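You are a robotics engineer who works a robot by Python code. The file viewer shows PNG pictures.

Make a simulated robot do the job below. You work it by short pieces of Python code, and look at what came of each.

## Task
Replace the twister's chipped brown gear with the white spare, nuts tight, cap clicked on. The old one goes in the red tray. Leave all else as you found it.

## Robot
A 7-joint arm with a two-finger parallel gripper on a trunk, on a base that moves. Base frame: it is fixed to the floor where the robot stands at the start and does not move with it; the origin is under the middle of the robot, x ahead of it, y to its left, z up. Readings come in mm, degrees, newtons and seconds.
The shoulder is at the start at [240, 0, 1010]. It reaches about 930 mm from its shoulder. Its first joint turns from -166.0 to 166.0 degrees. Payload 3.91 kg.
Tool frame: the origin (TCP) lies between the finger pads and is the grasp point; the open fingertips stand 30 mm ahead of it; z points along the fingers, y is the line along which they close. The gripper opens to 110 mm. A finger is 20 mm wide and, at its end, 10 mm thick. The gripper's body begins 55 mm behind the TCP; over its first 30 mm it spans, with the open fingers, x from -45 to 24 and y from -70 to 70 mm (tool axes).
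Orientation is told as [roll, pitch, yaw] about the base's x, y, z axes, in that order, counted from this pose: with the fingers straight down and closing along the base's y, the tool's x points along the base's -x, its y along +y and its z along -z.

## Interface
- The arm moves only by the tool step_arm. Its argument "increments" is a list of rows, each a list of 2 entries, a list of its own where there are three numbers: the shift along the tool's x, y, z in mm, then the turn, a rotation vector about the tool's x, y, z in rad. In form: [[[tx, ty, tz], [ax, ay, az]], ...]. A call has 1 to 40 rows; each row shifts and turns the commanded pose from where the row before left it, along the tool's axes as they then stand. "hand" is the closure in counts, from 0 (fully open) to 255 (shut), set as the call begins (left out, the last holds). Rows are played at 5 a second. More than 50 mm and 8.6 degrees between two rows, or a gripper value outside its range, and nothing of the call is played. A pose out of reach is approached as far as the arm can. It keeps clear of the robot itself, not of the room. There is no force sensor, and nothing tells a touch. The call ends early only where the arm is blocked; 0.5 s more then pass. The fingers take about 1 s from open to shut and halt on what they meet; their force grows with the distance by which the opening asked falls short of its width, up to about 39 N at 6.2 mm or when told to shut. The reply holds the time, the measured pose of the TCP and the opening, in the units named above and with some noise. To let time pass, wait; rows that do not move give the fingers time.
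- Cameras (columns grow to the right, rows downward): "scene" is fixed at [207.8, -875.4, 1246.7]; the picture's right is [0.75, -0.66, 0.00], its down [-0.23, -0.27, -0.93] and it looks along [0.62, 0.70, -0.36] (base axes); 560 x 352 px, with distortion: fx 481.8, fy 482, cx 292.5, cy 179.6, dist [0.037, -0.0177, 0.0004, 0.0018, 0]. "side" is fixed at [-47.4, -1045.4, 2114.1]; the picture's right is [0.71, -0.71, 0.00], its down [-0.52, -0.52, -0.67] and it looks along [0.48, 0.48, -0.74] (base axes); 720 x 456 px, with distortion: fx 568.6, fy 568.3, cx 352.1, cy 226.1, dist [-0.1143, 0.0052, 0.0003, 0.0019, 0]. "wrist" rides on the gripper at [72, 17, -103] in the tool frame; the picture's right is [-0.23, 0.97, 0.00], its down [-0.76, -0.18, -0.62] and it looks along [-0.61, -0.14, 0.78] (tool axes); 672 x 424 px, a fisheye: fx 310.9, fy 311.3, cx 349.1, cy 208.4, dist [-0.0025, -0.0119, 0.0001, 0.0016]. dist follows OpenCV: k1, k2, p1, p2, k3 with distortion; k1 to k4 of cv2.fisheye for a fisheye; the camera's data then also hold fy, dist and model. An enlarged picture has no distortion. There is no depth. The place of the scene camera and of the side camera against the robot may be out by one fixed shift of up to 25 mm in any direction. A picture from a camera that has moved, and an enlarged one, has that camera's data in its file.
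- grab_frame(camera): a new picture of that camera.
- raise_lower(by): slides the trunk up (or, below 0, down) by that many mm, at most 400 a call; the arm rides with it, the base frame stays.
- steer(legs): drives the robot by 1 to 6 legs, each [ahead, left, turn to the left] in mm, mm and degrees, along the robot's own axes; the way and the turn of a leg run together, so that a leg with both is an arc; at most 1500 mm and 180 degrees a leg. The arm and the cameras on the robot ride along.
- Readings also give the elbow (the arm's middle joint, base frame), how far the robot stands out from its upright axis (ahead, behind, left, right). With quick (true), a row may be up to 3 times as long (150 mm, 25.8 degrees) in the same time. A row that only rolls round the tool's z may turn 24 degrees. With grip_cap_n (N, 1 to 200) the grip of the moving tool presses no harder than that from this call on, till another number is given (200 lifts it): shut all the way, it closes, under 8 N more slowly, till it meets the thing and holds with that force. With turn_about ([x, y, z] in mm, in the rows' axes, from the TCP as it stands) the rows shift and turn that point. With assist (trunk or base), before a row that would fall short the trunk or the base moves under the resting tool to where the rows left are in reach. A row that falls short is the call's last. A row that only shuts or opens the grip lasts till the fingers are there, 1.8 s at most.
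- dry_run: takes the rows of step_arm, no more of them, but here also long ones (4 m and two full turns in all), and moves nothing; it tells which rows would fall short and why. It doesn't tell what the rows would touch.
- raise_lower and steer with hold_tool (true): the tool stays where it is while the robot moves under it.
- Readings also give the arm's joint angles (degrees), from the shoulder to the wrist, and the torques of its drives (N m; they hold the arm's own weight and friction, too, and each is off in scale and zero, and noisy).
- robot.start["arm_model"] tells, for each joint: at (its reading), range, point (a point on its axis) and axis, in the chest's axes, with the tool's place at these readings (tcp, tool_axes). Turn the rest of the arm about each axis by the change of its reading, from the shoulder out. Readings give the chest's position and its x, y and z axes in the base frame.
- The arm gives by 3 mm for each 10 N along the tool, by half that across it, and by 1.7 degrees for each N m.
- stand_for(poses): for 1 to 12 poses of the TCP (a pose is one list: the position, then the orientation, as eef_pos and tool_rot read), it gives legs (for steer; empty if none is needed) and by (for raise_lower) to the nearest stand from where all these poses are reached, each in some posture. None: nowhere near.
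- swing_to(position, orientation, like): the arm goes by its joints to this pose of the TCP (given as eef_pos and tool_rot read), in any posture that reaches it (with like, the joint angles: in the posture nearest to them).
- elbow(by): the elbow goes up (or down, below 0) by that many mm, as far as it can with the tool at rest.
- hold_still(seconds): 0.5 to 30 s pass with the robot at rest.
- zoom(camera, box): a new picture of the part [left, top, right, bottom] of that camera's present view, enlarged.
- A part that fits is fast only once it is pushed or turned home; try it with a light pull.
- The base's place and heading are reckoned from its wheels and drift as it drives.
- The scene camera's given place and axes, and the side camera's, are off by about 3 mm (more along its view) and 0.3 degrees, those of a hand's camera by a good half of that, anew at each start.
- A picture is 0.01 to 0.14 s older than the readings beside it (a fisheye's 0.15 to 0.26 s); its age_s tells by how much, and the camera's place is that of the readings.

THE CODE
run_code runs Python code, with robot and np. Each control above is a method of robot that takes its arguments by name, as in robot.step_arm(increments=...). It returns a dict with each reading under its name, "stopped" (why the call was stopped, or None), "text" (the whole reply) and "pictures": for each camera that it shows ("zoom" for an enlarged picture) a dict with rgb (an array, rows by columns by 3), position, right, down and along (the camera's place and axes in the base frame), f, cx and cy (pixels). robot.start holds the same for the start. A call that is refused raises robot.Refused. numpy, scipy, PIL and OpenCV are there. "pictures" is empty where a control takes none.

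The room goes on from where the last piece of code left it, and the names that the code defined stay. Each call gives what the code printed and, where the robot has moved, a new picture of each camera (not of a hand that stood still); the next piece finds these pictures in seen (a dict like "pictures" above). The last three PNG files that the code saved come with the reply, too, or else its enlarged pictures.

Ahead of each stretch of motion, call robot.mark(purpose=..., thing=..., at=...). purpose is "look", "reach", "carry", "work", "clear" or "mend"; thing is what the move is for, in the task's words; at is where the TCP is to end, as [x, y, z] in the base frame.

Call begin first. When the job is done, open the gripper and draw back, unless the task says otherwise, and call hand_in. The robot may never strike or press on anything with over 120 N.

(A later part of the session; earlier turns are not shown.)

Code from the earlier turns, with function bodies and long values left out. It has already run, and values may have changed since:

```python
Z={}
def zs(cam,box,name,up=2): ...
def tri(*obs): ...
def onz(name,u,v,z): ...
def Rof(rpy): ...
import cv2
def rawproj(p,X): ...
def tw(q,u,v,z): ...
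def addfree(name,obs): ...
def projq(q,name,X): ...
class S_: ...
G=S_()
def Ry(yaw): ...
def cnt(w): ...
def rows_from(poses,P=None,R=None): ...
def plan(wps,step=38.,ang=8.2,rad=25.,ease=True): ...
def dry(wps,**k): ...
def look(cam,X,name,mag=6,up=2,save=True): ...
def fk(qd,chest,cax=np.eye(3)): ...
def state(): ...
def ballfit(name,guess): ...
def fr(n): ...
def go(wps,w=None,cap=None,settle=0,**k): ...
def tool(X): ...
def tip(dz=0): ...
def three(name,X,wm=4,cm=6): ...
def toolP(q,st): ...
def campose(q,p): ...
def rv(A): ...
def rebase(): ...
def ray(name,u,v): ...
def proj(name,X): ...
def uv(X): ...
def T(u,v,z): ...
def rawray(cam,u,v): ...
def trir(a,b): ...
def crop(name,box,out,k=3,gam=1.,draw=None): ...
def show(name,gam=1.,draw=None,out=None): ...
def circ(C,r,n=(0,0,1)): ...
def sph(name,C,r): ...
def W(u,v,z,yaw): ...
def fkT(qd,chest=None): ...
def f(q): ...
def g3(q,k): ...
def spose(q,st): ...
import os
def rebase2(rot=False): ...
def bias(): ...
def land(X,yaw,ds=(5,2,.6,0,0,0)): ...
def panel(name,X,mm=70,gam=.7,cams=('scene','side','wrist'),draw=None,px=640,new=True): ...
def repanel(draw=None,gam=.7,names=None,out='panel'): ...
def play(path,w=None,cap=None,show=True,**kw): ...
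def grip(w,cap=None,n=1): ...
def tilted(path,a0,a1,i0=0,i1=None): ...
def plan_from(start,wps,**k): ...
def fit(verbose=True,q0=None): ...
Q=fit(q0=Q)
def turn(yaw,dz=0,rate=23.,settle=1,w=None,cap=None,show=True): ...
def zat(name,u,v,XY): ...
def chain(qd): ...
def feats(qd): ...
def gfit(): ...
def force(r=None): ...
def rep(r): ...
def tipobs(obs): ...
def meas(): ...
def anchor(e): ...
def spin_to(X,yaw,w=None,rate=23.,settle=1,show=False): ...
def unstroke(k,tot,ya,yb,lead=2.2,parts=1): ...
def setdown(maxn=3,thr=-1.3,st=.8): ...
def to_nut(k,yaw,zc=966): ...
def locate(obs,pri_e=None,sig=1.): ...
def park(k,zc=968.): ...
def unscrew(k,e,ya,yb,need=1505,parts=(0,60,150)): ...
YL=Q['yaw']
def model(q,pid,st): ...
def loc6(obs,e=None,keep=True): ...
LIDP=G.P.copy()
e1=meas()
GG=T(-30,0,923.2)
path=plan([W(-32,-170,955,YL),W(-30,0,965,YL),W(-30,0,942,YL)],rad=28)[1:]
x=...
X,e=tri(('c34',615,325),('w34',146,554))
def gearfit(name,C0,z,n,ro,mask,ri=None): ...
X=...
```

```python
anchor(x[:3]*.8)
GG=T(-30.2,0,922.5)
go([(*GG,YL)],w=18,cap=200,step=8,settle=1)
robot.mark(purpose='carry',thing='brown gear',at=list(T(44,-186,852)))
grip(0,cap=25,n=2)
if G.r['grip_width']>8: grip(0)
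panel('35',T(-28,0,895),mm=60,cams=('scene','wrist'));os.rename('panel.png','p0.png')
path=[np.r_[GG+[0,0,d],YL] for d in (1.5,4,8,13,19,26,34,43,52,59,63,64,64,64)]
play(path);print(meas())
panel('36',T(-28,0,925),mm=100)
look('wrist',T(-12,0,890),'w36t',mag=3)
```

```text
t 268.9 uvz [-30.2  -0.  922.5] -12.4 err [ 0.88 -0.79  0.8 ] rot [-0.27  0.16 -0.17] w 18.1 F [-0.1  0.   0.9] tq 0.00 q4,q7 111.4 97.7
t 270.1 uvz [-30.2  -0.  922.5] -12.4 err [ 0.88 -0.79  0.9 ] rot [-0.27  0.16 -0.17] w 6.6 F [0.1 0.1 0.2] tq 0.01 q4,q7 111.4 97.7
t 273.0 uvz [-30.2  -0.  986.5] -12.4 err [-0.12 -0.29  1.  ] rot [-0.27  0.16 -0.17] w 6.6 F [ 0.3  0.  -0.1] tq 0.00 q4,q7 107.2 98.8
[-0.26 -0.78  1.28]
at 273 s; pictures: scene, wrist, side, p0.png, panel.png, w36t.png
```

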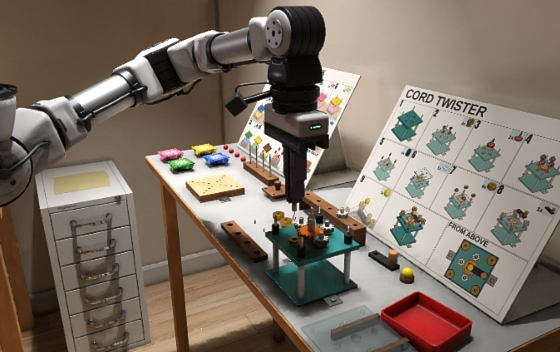

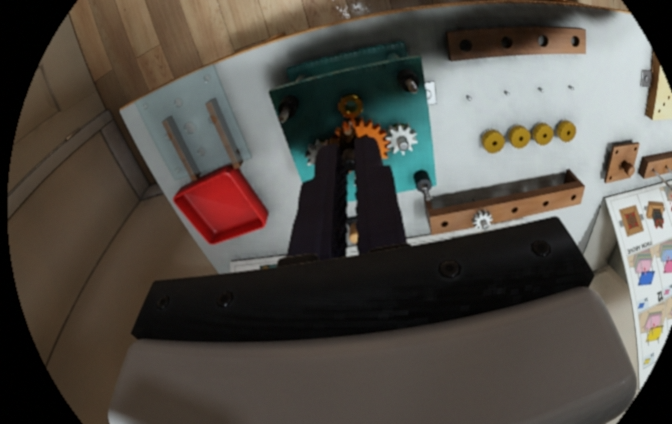

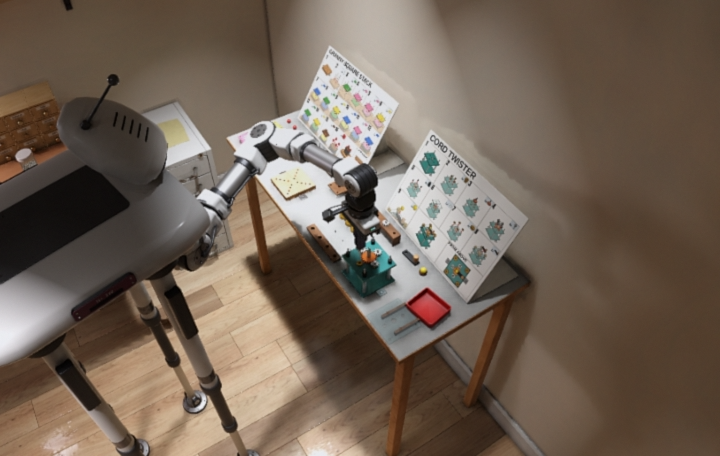

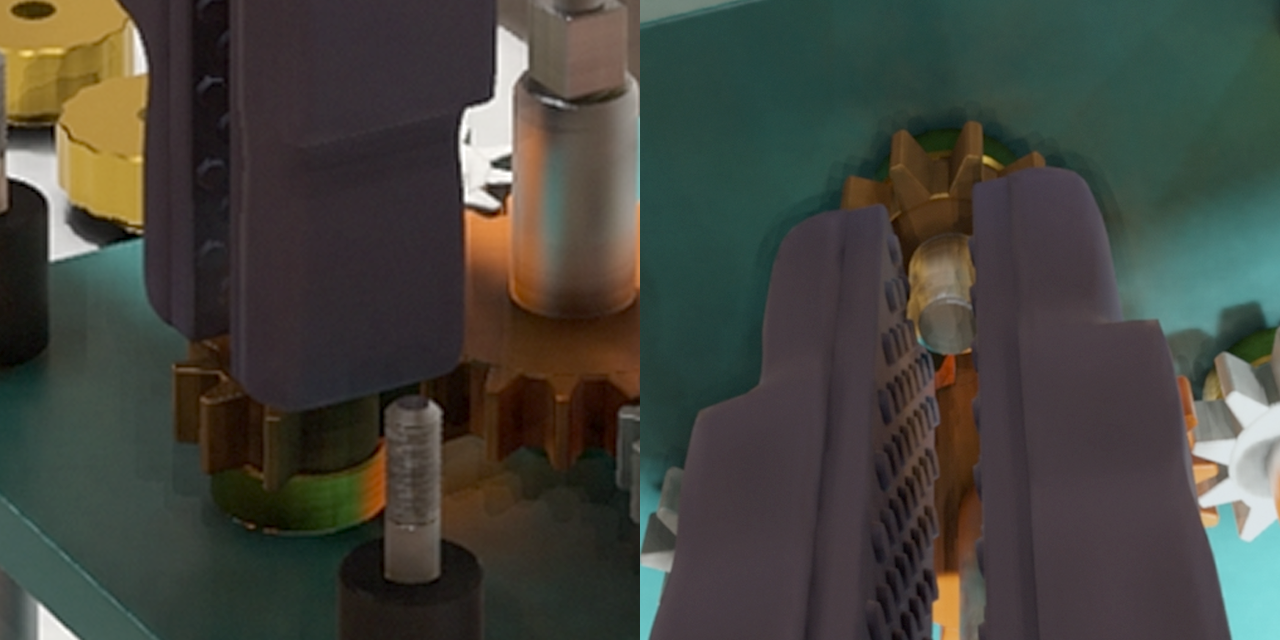

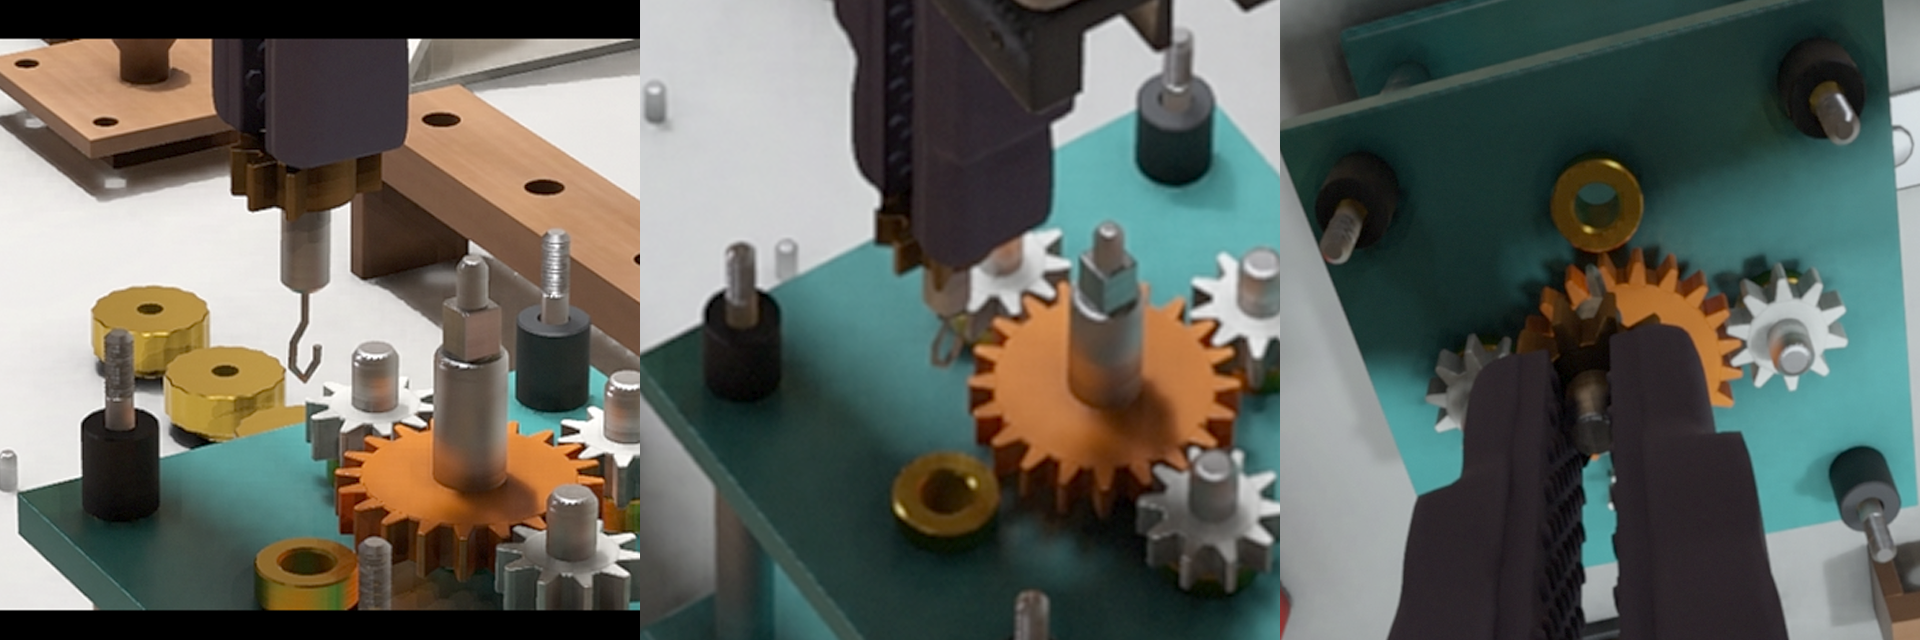

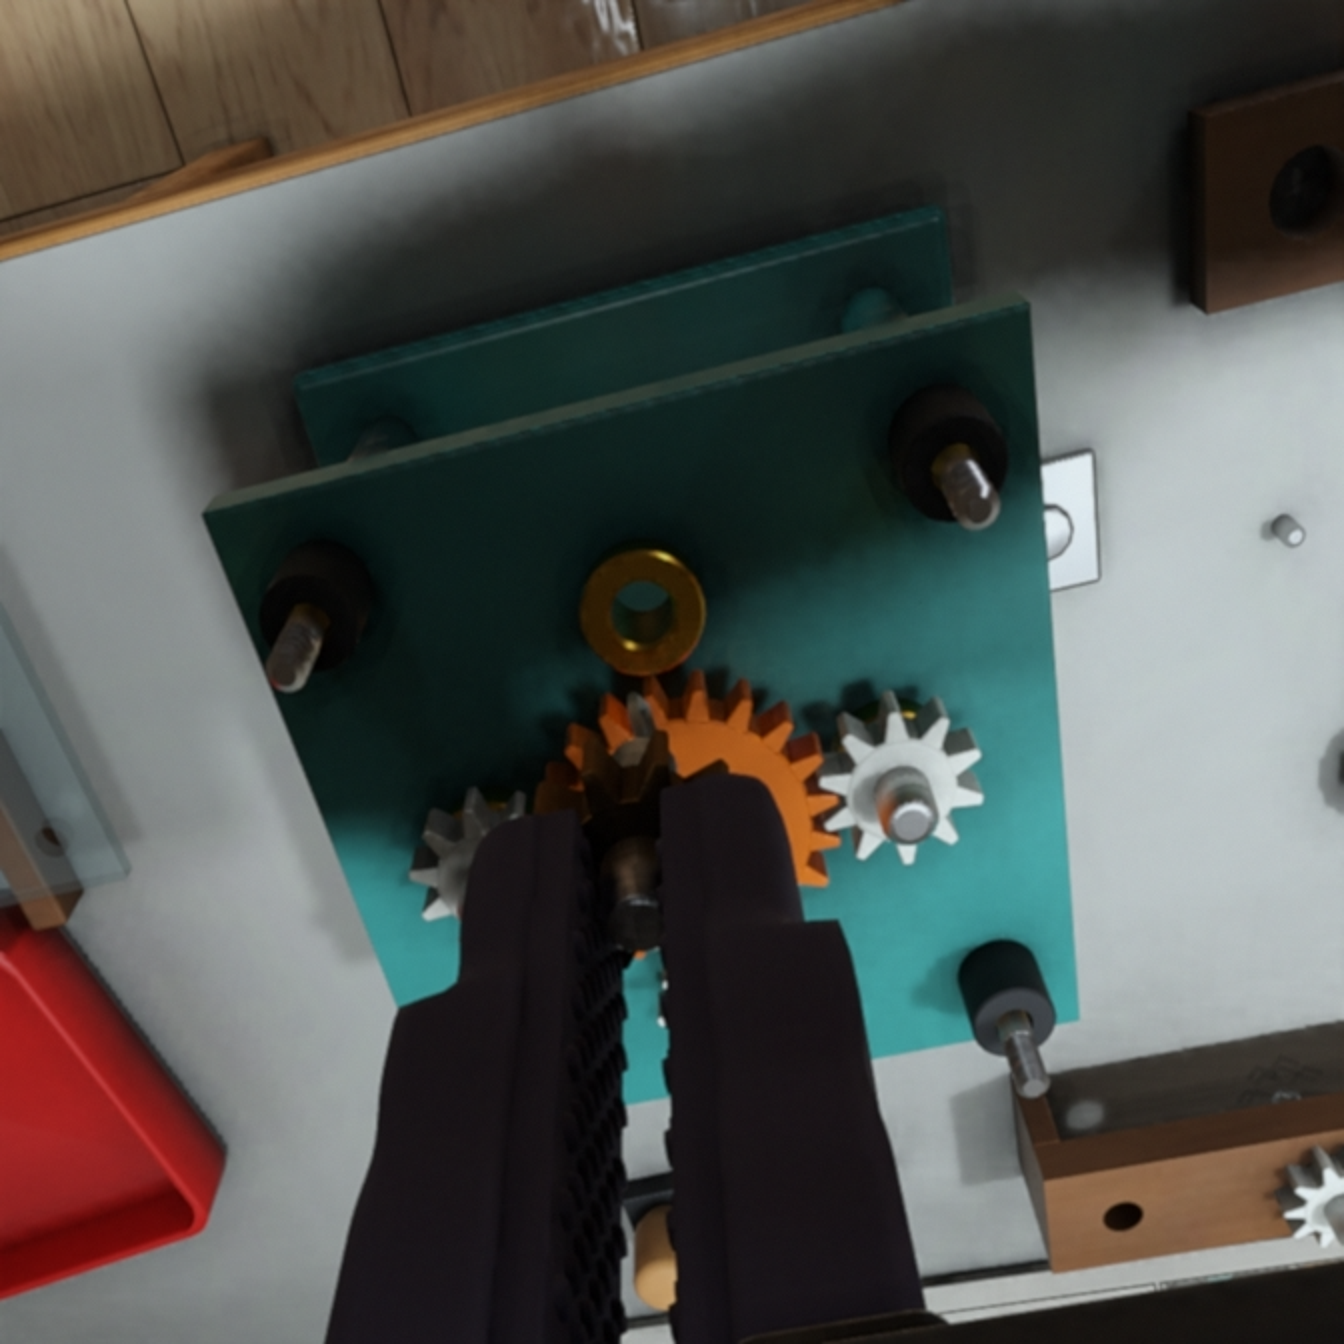

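```python
x=loc6([('w36t',976,513,'stud:NL'),('w36t',287,677,'stud:NR'),('w36t',1034,1088,'stud:FL'),('w36t',1029,304,'plt:NL'),('w36t',202,516,'plt:NR'),('w36t',1079,1020,'plt:FL'),('w36t',1016,293,'plb:NL')])
X,e=tri(('c36',307,560),('s36',305,493),('w36t',643,613));print('bush top',uv(X),e);BUSH=X
print('hook bottom',zat('c36',304,383,T(-30,0,0)),'shaft bottom',zat('c36',305,283,T(-30,0,0)),toolP(Q,G.n))
for p in [(329,385),(335,418),(352,452),(383,477),(420,487),(461,486),(596,408),(597,372),(584,337),(563,310),(533,291),(338,347),(360,318),(392,296)]:
    X=uv(onz('s36',*p,890.9));print(np.hypot(X[0],X[1]).round(1),(np.degrees(np.arctan2(X[1],X[0]))%18).round(1),end=' | ')
print()
for p in [(652,697),(698,693),(745,701),(786,724),(818,760),(836,800),(840,844),(827,884)]:
    X=uv(onz('w36t',*p,890.9));print(np.hypot(X[0],X[1]).round(1),np.degrees(np.arctan2(X[1],X[0])).round(1),(np.degrees(np.arctan2(X[1],X[0]))%18).round(1),end=' | ')
anchor(x[:3]*.8)
```

```text
hand offset [-0.32 -0.09  0.88 -0.13  0.08 -0.31] res [ 1.6 -0.9 -1.1 -0.1 -0.7 -1.  -0.4  0.7  0.2  0.7  0.  -0.   1.   0.2]
bush top [-30.43   0.07 883.29] [0.3, 0.1, 0.3]
hook bottom (np.float64(914.5), 0.7) shaft bottom (np.float64(931.68), 0.55) [ 658.5  -358.8   987.38]
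21.6 4.5 | 22.0 4.5 | 23.0 5.4 | 23.4 4.8 | 22.5 2.1 | 21.1 0.8 | 21.6 7.3 | 21.4 9.2 | 21.6 11.3 | 22.1 10.3 | 22.2 8.3 | 21.4 1.1 | 21.3 0.2 | 21.3 17.4 | 
22.0 -178.4 1.6 | 21.9 165.3 3.3 | 21.8 148.2 4.2 | 21.5 130.7 4.7 | 21.2 111.6 3.6 | 21.3 93.4 3.4 | 21.5 74.6 2.6 | 21.4 56.8 2.8 |
at 273 s; pictures: none, as the robot has not moved
```

```python
def anchor_rot(r): G.R=cv2.Rodrigues(np.radians(np.array(r,float)))[0]@G.R
anchor_rot([-.15,.13,-.22])
TP=T(40,-186,857)
path=plan([W(20,-150,985,YL),W(40,-186,930,YL),W(40,-186,866,YL)],rad=40,step=30)[:-1]+land(TP,YL,(4.5,1.6,.4,0,0))
path=tilted(path,0,-45,3,10)
print(np.array([np.r_[uv(p[:3]),p[3:]] for p in path]))
play(path)
panel('37',T(78,-186,815),mm=110,cams=('side','wrist'))
```

```text
[[ -27.34   -9.34  987.07  -12.43    0.  ]
 [ -21.13  -27.77  986.8   -12.43    0.  ]
 [ -12.27  -54.1   986.41  -12.43    0.  ]
 [  -3.41  -80.42  986.02  -12.43    0.  ]
 [   5.45 -106.75  985.64  -12.43   -6.43]
 [  14.54 -132.79  982.96  -12.43  -12.86]
 [  23.96 -156.06  971.62  -12.43  -19.29]
 [  32.33 -172.2   950.8   -12.43  -25.71]
 [  38.2  -182.76  925.91  -12.43  -32.14]
 [  40.   -186.    898.5   -12.43  -38.57]
 [  40.   -186.    879.06  -12.43  -45.  ]
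 [  40.   -186.    869.33  -12.43  -45.  ]
 [  40.   -186.    861.5   -12.43  -45.  ]
 [  40.   -186.    858.6   -12.43  -45.  ]
 [  40.   -186.    857.4   -12.43  -45.  ]
 [  40.   -186.    857.    -12.43  -45.  ]
 [  40.   -186.    857.    -12.43  -45.  ]]
t 276.5 uvz [  40. -186.  857.] -12.4 err [ 1.07  0.36 -1.3 ] rot [ 0.1  -0.23  0.27] w 6.6 F [0.2 0.1 0.2] tq -0.02 q4,q7 102.1 71.3
at 277 s; pictures: scene, wrist, side, panel.png
```

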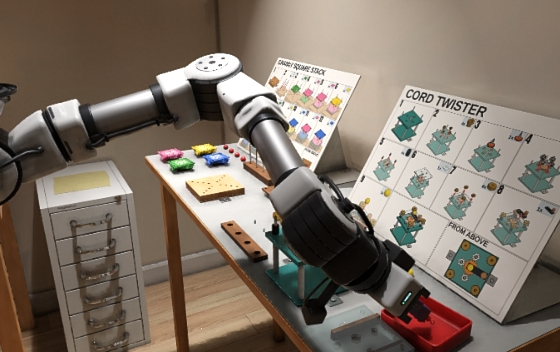

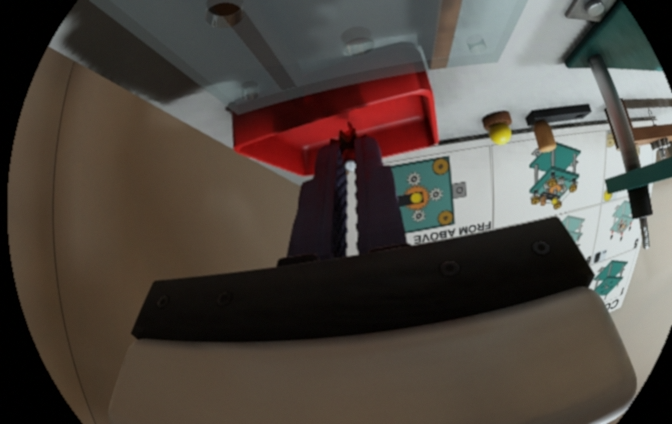

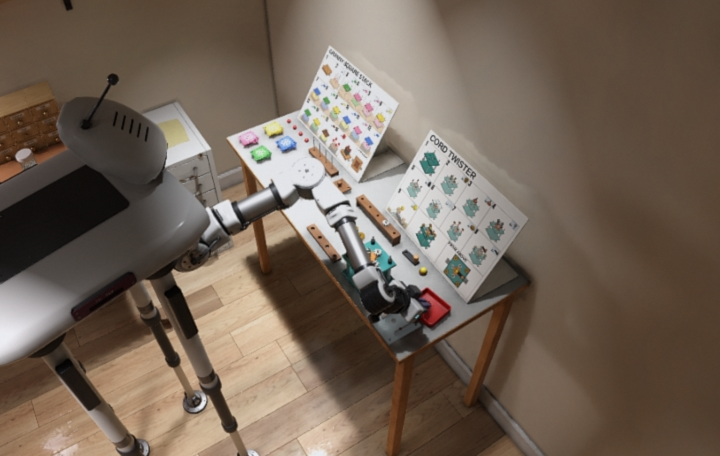

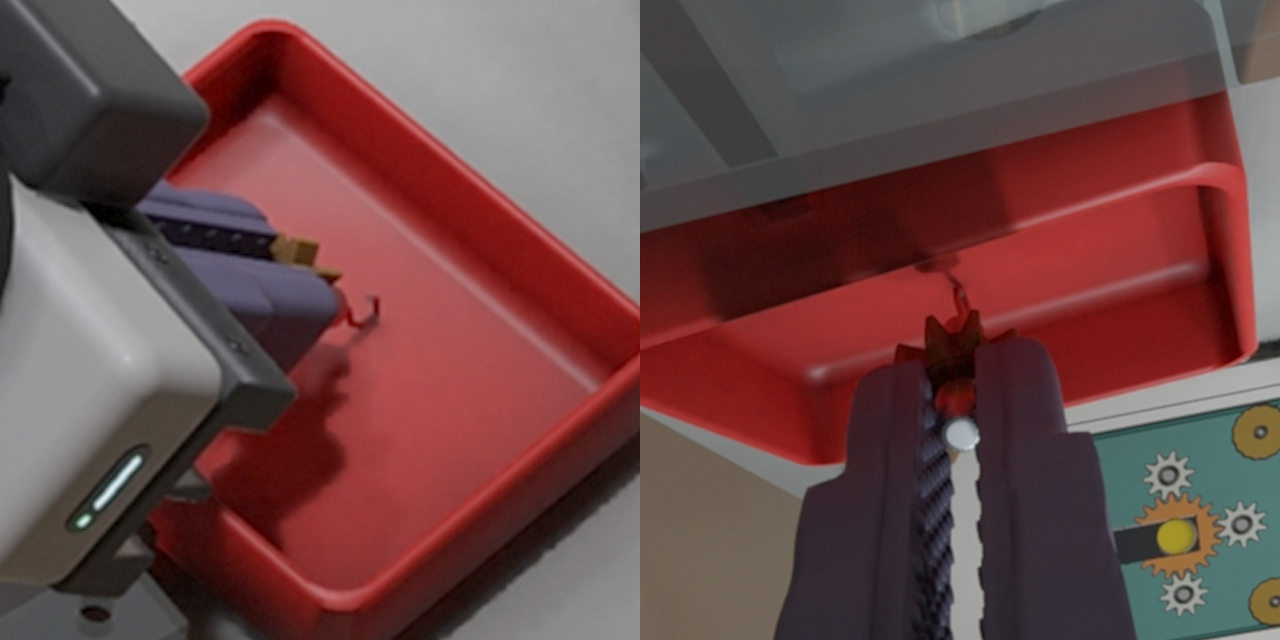

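```python
robot.mark(purpose='clear',thing='brown gear',at=list(T(30,-186,950)))
grip(20,cap=200)
SP=uv(fr('spare'));print(SP)
robot.mark(purpose='reach',thing='white spare gear',at=list(T(SP[0],SP[1],878.3)))
path=plan([W(32,-186,935,YL),W(62,-110,975,YL),W(SP[0],SP[1],965,YL),W(SP[0],SP[1],896,YL)],rad=40,step=36)
path=tilted(path+[path[-1]]*3,-45,0,1,8)
print(np.array([np.r_[uv(p[:3]),p[3:]] for p in path]))
play(path);print(meas())
panel('38',fr('spare')-[0,0,5],mm=60)
look('side',T(74,-186,810),'s38t',save=False);crop('s38t',[440,220,1000,700],'s38c',1)
```

```text
t 277.3 uvz [  40. -186.  857.] -12.4 err [ 1.07  0.36 -1.4 ] rot [ 0.1  -0.23  0.27] w 19.7 F [-0.1  0.4  0.5] tq 0.02 q4,q7 102.1 71.3
[137.14 111.08 857.08]
[[  38.79 -186.    868.85  -12.43  -45.  ]
 [  36.36 -186.    892.54  -12.43  -45.  ]
 [  35.51 -180.32  925.61  -12.43  -38.57]
 [  43.1  -157.98  949.37  -12.43  -32.14]
 [  54.28 -129.32  963.82  -12.43  -25.71]
 [  65.7   -98.43  972.03  -12.43  -19.29]
 [  76.83  -66.35  973.03  -12.43  -12.86]
 [  87.77  -34.17  971.57  -12.43   -6.43]
 [  98.71   -1.99  970.11  -12.43    0.  ]
 [ 109.65   30.19  968.66  -12.43    0.  ]
 [ 120.58   62.37  967.2   -12.43    0.  ]
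 [ 131.34   94.03  962.25  -12.43    0.  ]
 [ 137.09  110.93  935.8   -12.43    0.  ]
 [ 137.14  111.08  911.99  -12.43    0.  ]
 [ 137.14  111.08  900.08  -12.43    0.  ]
 [ 137.14  111.08  896.    -12.43    0.  ]
 [ 137.14  111.08  896.    -12.43    0.  ]
 [ 137.14  111.08  896.    -12.43    0.  ]
 [ 137.14  111.08  896.    -12.43    0.  ]]
t 281.2 uvz [137.14 111.08 896.  ] -12.4 err [ 0.96  0.35 -0.6 ] rot [0.12 0.08 0.03] w 19.7 F [-0.1  0.1  0.9] tq 0.00 q4,q7 83.7 129.3
[ 0.63  0.58 -0.32]
at 281 s; pictures: scene, wrist, side, panel.png, s38c.png
```

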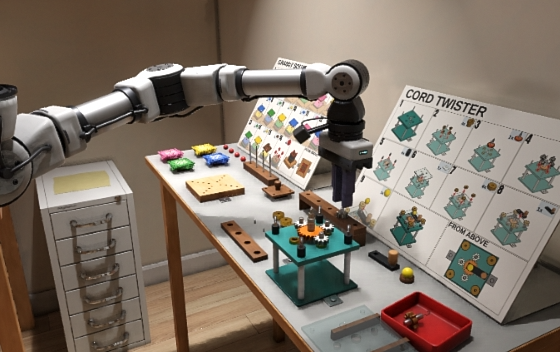

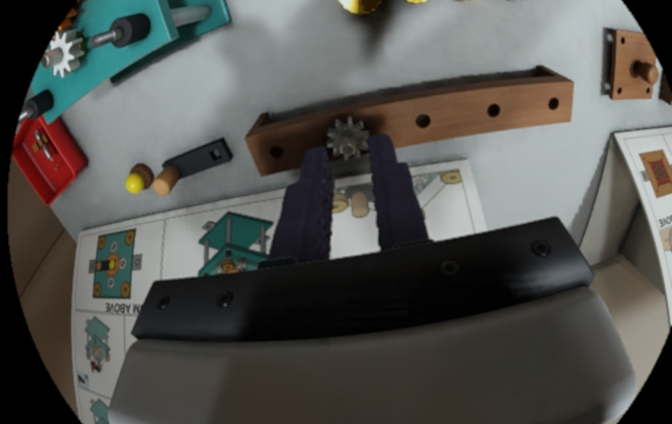

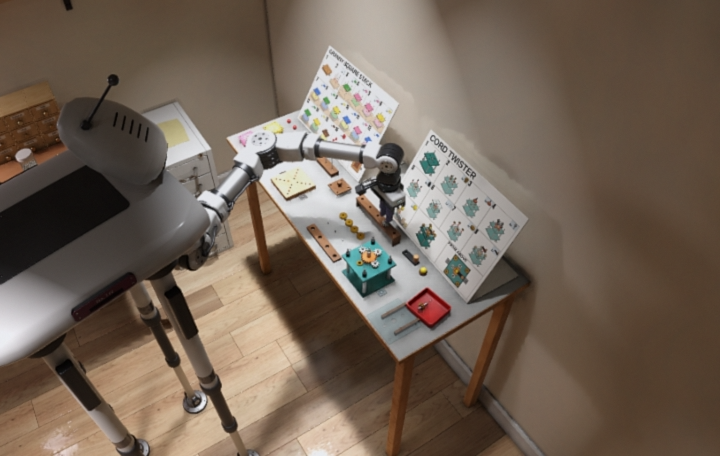

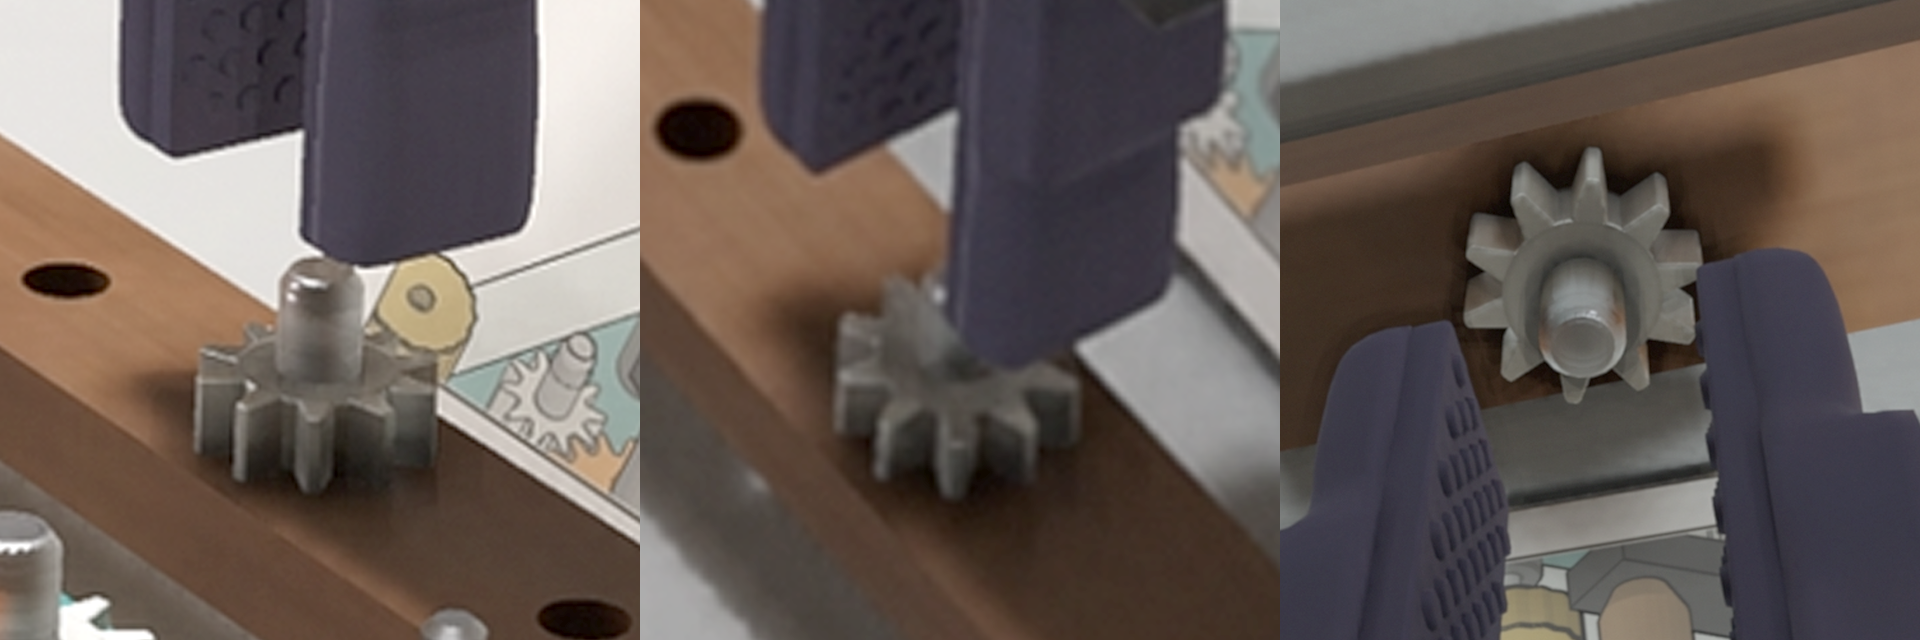

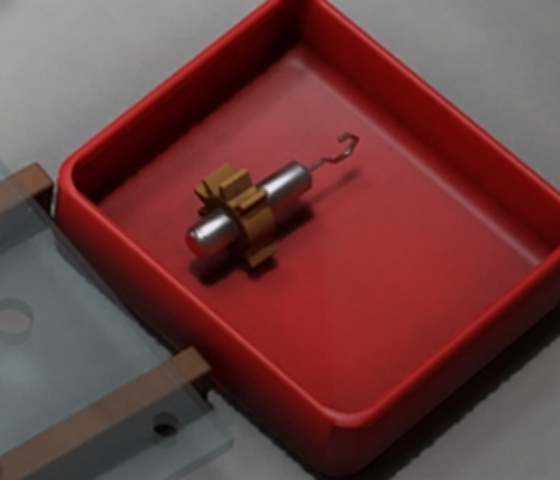

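```python
x=loc6([('c38',172,157,'tip:1:1'),('c38',300,237,'tip:1:-1'),('s38',177,178,'tip:1:1'),('s38',308,330,'tip:1:-1')],keep=False)
X,e=tri(('c38',321,270),('w38',301,346));print(uv(X),e,tool(X));SPT=X
teeth=np.array([uv(onz('w38',*p,X[2]-10.4)) for p in [(309,182),(380,204),(419,263),(414,335),(364,386),(293,401),(226,376),(187,315),(190,245),(238,197)]])
c=teeth.mean(0);print('gear centre',c,np.hypot(*(teeth-c)[:,:2].T),np.degrees(np.arctan2((teeth-c)[:,1],(teeth-c)[:,0]))%36)
```

```text
hand offset [ 0.45  0.6   0.25  0.04  0.07 -0.14] res [ 0.2 -0.   0.8  0.6 -0.8  0.4 -0.6 -1.4]
[136.81 110.39 857.6 ] [0.2, 0.2] [ 0.56 -1.41 38.65]
gear centre [136.9 110.4 847.2] [11.12 11.53 11.52 11.8  11.83 11.84 11.74 11.39 11.63 11.31] [19.3  19.77 20.23 18.42 18.07 18.21 18.62 16.57 15.79 18.19]
at 281 s; pictures: none, as the robot has not moved
```

```python
anchor(x[:3])
SG_=T(136.85,110.4,878.9)
go([(*SG_,YL)],w=16,step=8,settle=1)
robot.mark(purpose='carry',thing='white spare gear',at=list(T(-30.2,0,922.6)))
grip(0,cap=25,n=2)
if G.r['grip_width']>8: grip(0)
panel('39',SPT-[0,0,5],mm=50,cams=('scene','wrist'));os.rename('panel.png','p0.png')
YG=YL-4.2
path=[np.r_[SG_+[0,0,d],YL] for d in (1.5,4,9,16,26,40,58)]
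path+=plan_from(path[-1],[W(136.85,110.4,996,YL),W(-30.2,0,996,YG),W(-30.2,0,966,YG)],rad=18)[1:-1]+land(T(-30.2,0,961),YG,(2.5,.6,0,0,0,0))
print(np.array([np.r_[uv(p[:3]),p[3:]] for p in path]))
play(path);print(meas())
panel('40',T(-30,0,905),mm=75)
look('wrist',T(-12,0,890),'w40t',mag=2.7)
```

```text
t 282.6 uvz [136.85 110.4  878.9 ] -12.4 err [ 0.19 -0.25 -0.1 ] rot [0.12 0.08 0.03] w 15.5 F [ 0.3 -0.1 -0.4] tq 0.04 q4,q7 84.4 128.9
t 283.6 uvz [136.85 110.4  878.9 ] -12.4 err [ 0.09 -0.35  0.  ] rot [0.12 0.08 0.03] w 6.6 F [-0.1  0.1  0.4] tq 0.01 q4,q7 84.4 128.9
[[136.85 110.4  880.4  -12.43]
 [136.85 110.4  882.9  -12.43]
 [136.85 110.4  887.9  -12.43]
 [136.85 110.4  894.9  -12.43]
 [136.85 110.4  904.9  -12.43]
 [136.85 110.4  918.9  -12.43]
 [136.85 110.4  936.9  -12.43]
 [136.85 110.4  972.24 -12.43]
 [122.9  101.18 995.91 -12.78]
 [ 94.83  82.63 996.   -13.49]
 [ 66.75  64.07 996.   -14.19]
 [ 38.67  45.52 996.   -14.9 ]
 [ 10.6   26.96 996.   -15.6 ]
 [-17.48   8.41 995.86 -16.31]
 [-30.2   -0.   981.82 -16.63]
 [-30.2   -0.   970.04 -16.63]
 [-30.2   -0.   963.5  -16.63]
 [-30.2   -0.   961.6  -16.63]
 [-30.2   -0.   961.   -16.63]
 [-30.2   -0.   961.   -16.63]
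 [-30.2   -0.   961.   -16.63]
 [-30.2   -0.   961.   -16.63]]
t 288.1 uvz [-30.2  -0.  961. ] -16.6 err [ 1.48 -1.49 -1.4 ] rot [ 0.26 -0.18  0.23] w 6.6 F [0.1 0.  0.7] tq 0.03 q4,q7 109.1 102.9
[ 0.35 -1.6  -0.51]
at 288 s; pictures: scene, wrist, side, p0.png, panel.png, w40t.png
```

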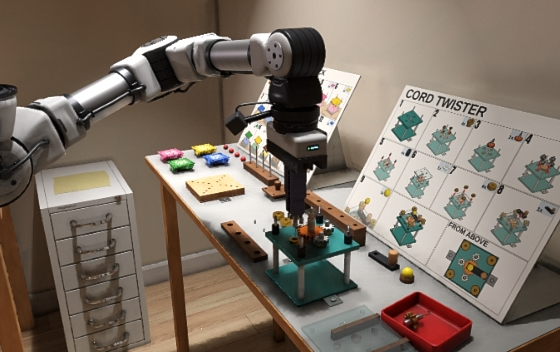

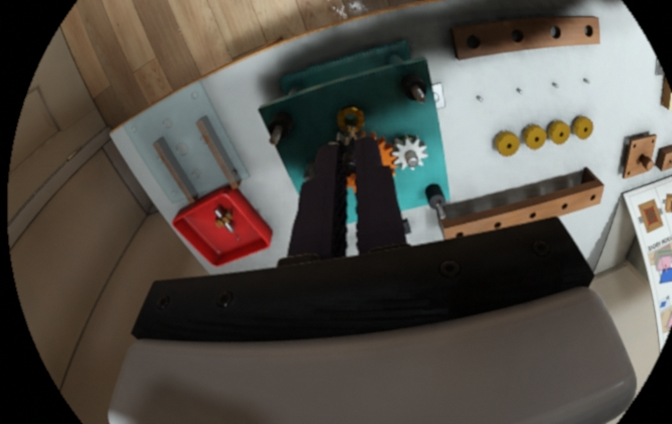

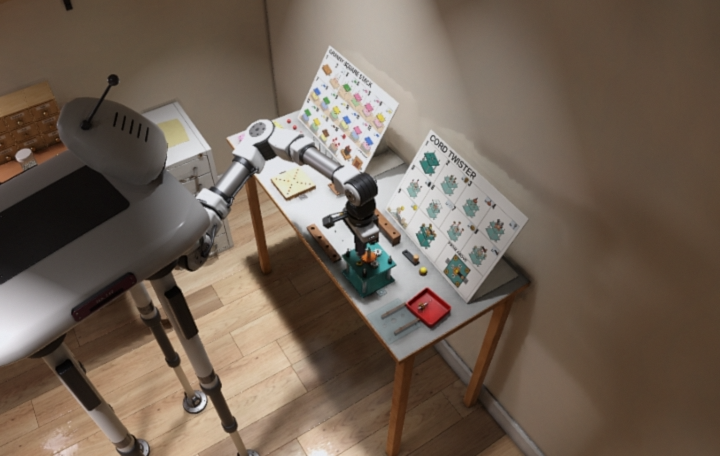

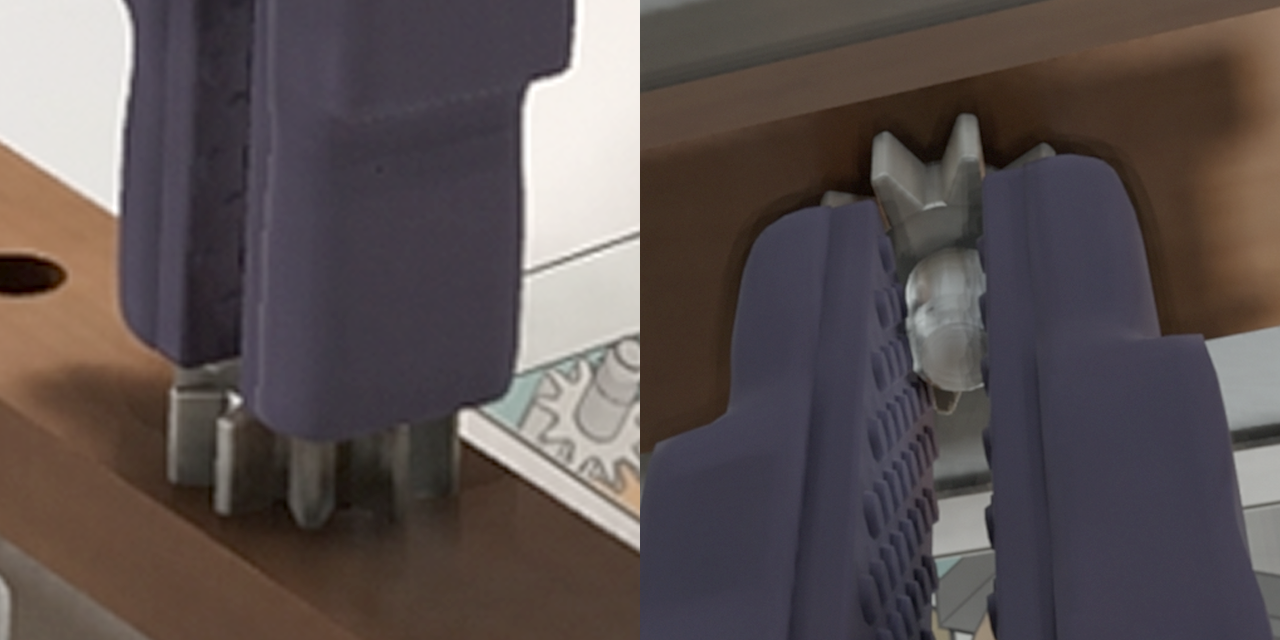

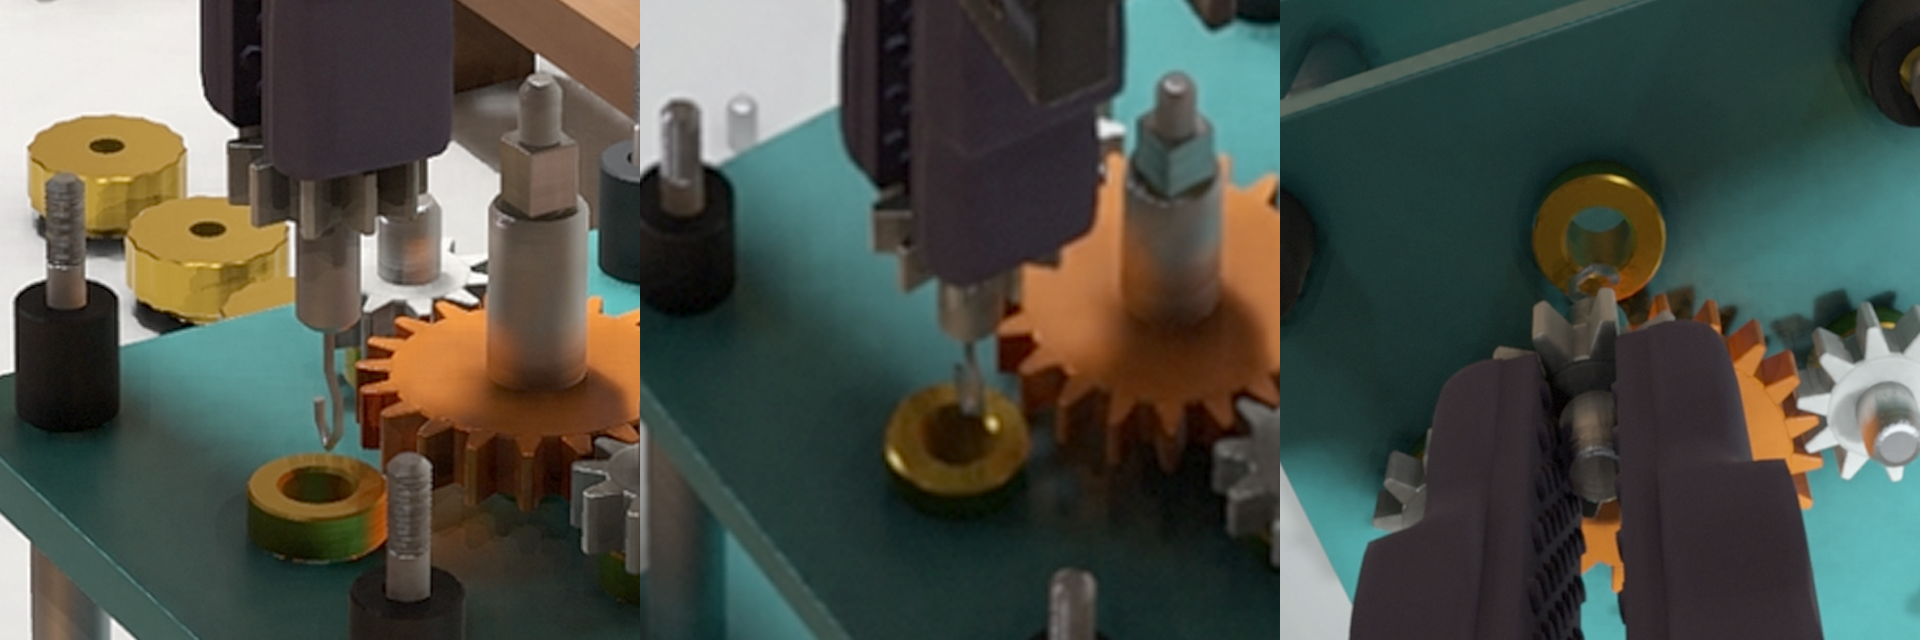

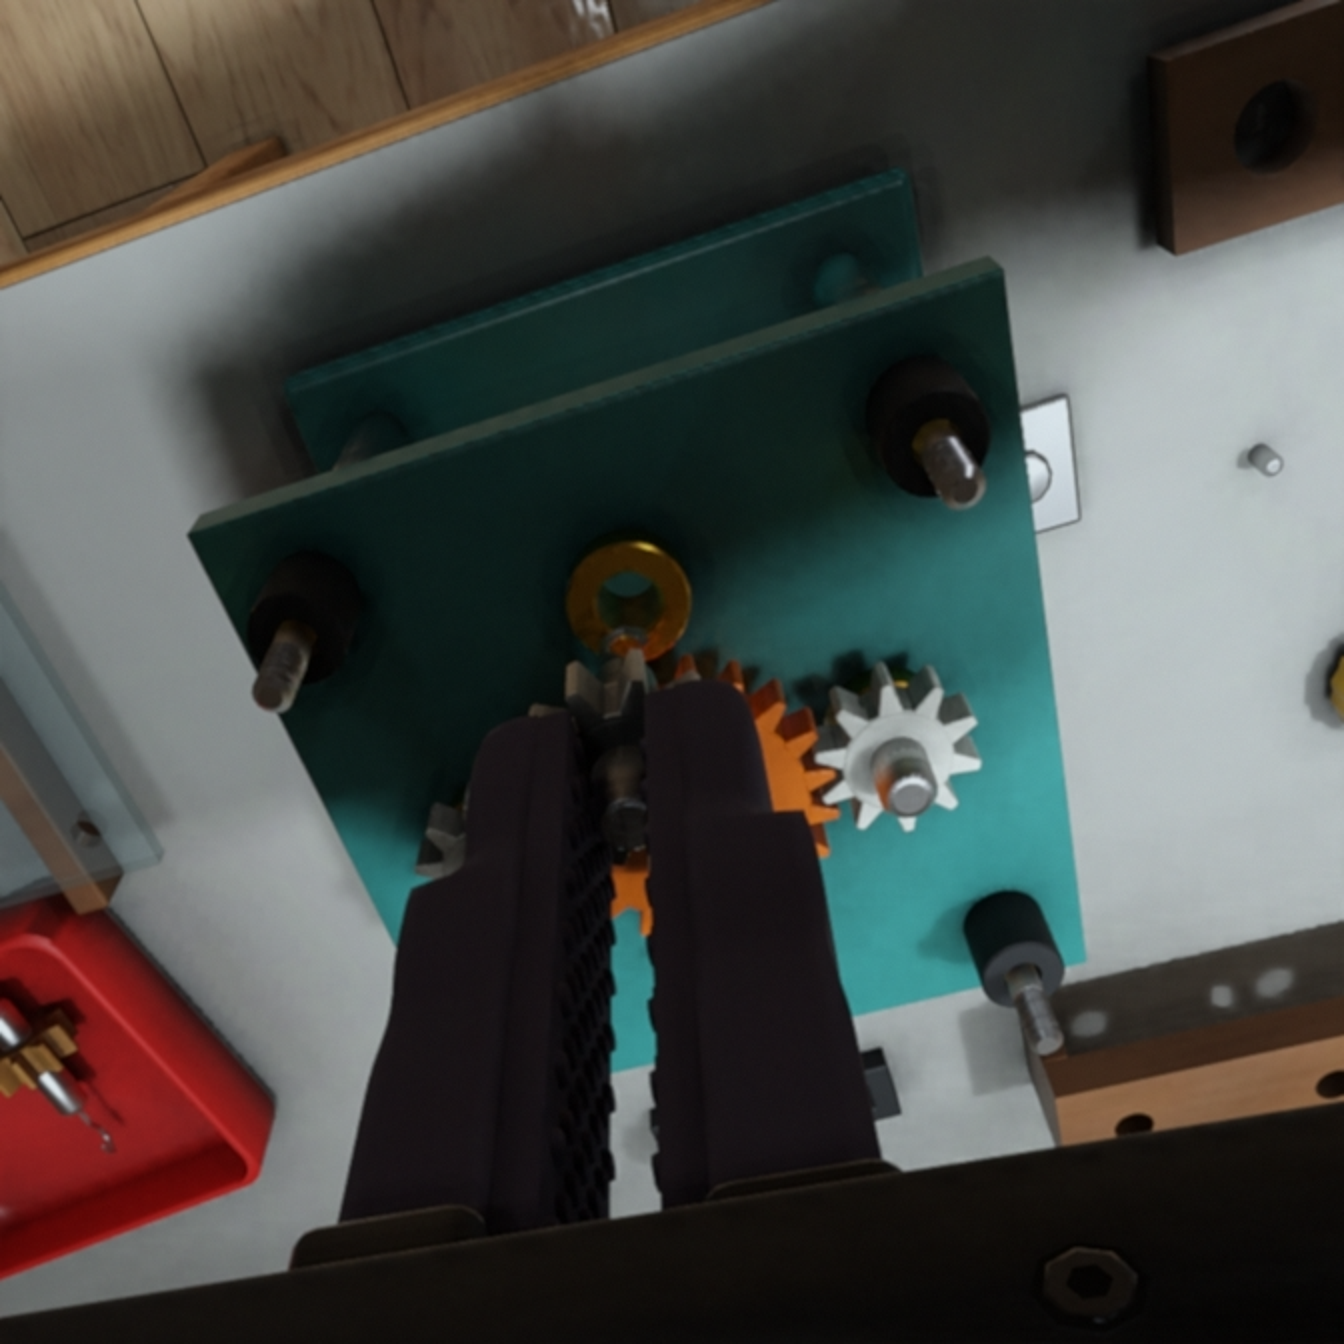

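```python
x=loc6([('w40t',960,492,'stud:NL'),('w40t',270,697,'stud:NR'),('w40t',1050,1044,'stud:FL'),('w40t',1003,271,'plt:NL'),('w40t',188,536,'plt:NR'),('w40t',1085,961,'plt:FL'),('w40t',990,257,'plb:NL')])
X,e=tri(('c40',331,448),('s40',331,412),('w40',318,267));print('hook',uv(X),e,tool(X))
X,e=tri(('c40',317,485),('s40',317,440),('w40',320,238));print('bush',uv(X),e)
print('top',tool(onz('w40',314,474,toolP(Q,G.n)[2]-21.3)),uv(onz('w40',314,474,toolP(Q,G.n)[2]-21.3)))
print('shaft bottom',zat('c40',328,321,T(-30,0,0)),zat('s40',329,318,T(-30,0,0)),'bush',zat('c40',317,485,T(-30,0,0)))
print('hand',uv(toolP(Q,G.n)))
```

```text
hand offset [ 0.2  -0.56 -1.08  0.04 -0.14  0.16] res [ 1.6 -0.9  0.9  0.6 -3.3  0.1 -1.  -1.   0.  -0.1  1.1  0.6 -0.7  0.5]
hook [-28.84  -0.62 887.91] [0.2, 0.2, 0.2] [-0.92 -0.33 72.01]
bush [-30.36   0.1  882.98] [0.3, 0.3, 0.3]
top [-0.11 -0.55 21.3 ] [-29.76  -0.98 938.62]
shaft bottom (np.float64(904.8), -0.97) (np.float64(905.37), -1.1) bush (np.float64(883.26), 0.31)
hand [-29.88  -0.5  959.92]
at 288 s; pictures: none, as the robot has not moved
```

```python
anchor(x[:3])
GI=uv(G.P)+[-1.1,.78,0]
def down(zs,uvp,yaw,settle=2,**k): return play([np.r_[T(uvp[0],uvp[1],z),yaw] for z in list(zs)+[zs[-1]]*settle],**k)
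down([959.5,957,953,948,944,941.5,940.3],GI,YG)
panel('41',T(-30,0,892),mm=55)
```

```text
t 290.0 uvz [-30.98   0.28 940.3 ] -16.6 err [ 0.59 -0.93  0.2 ] rot [ 0.33 -0.31  0.23] w 6.6 F [0.1 0.  0.7] tq 0.03 q4,q7 110.7 102.4
at 290 s; pictures: scene, wrist, side, panel.png
```

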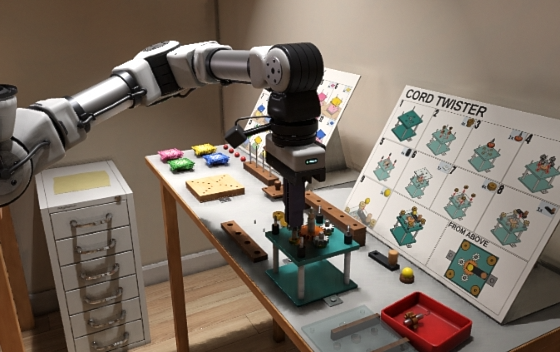

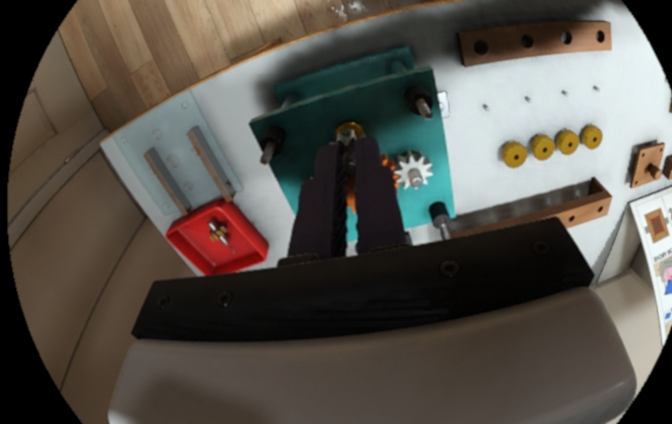

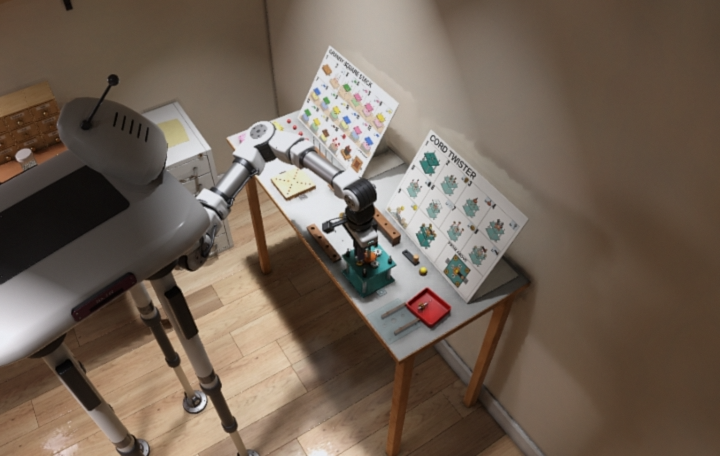

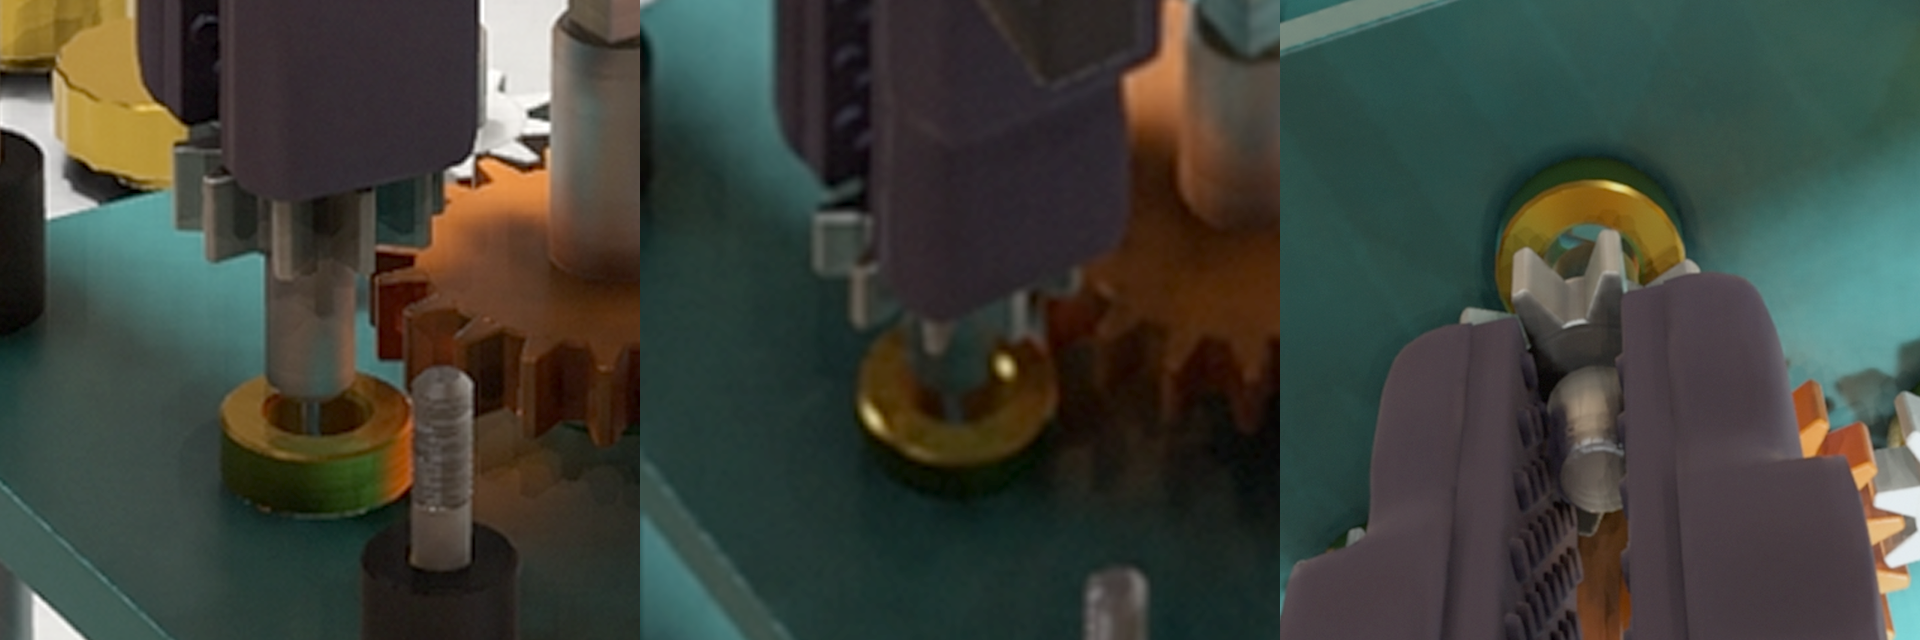

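```python
robot.mark(purpose='work',thing='white spare gear',at=list(T(-30.5,0,922.5)))
GI=GI+[.42,-.2,0]
down([939.6,938.2,936.5,934.5,933],GI,YG,settle=1)
if G.F[2]>-2:
    down([931.5,930,928.5,927.5],GI+[.15,0,0],YG,settle=1)
panel('42',T(-28,0,890),mm=55)
```

```text
t 291.3 uvz [-30.56   0.08 933.  ] -16.6 err [0.92 0.05 0.4 ] rot [ 0.26 -0.18  0.33] w 6.6 F [ 0.3 -0.2 -0.4] tq -0.01 q4,q7 111.1 102.2
t 292.4 uvz [-30.41   0.08 927.5 ] -16.6 err [0.58 0.49 0.9 ] rot [ 0.26 -0.18  0.33] w 6.6 F [ 0.3 -0.2 -0.5] tq 0.02 q4,q7 111.4 102.1
at 292 s; pictures: scene, wrist, side, panel.png
```

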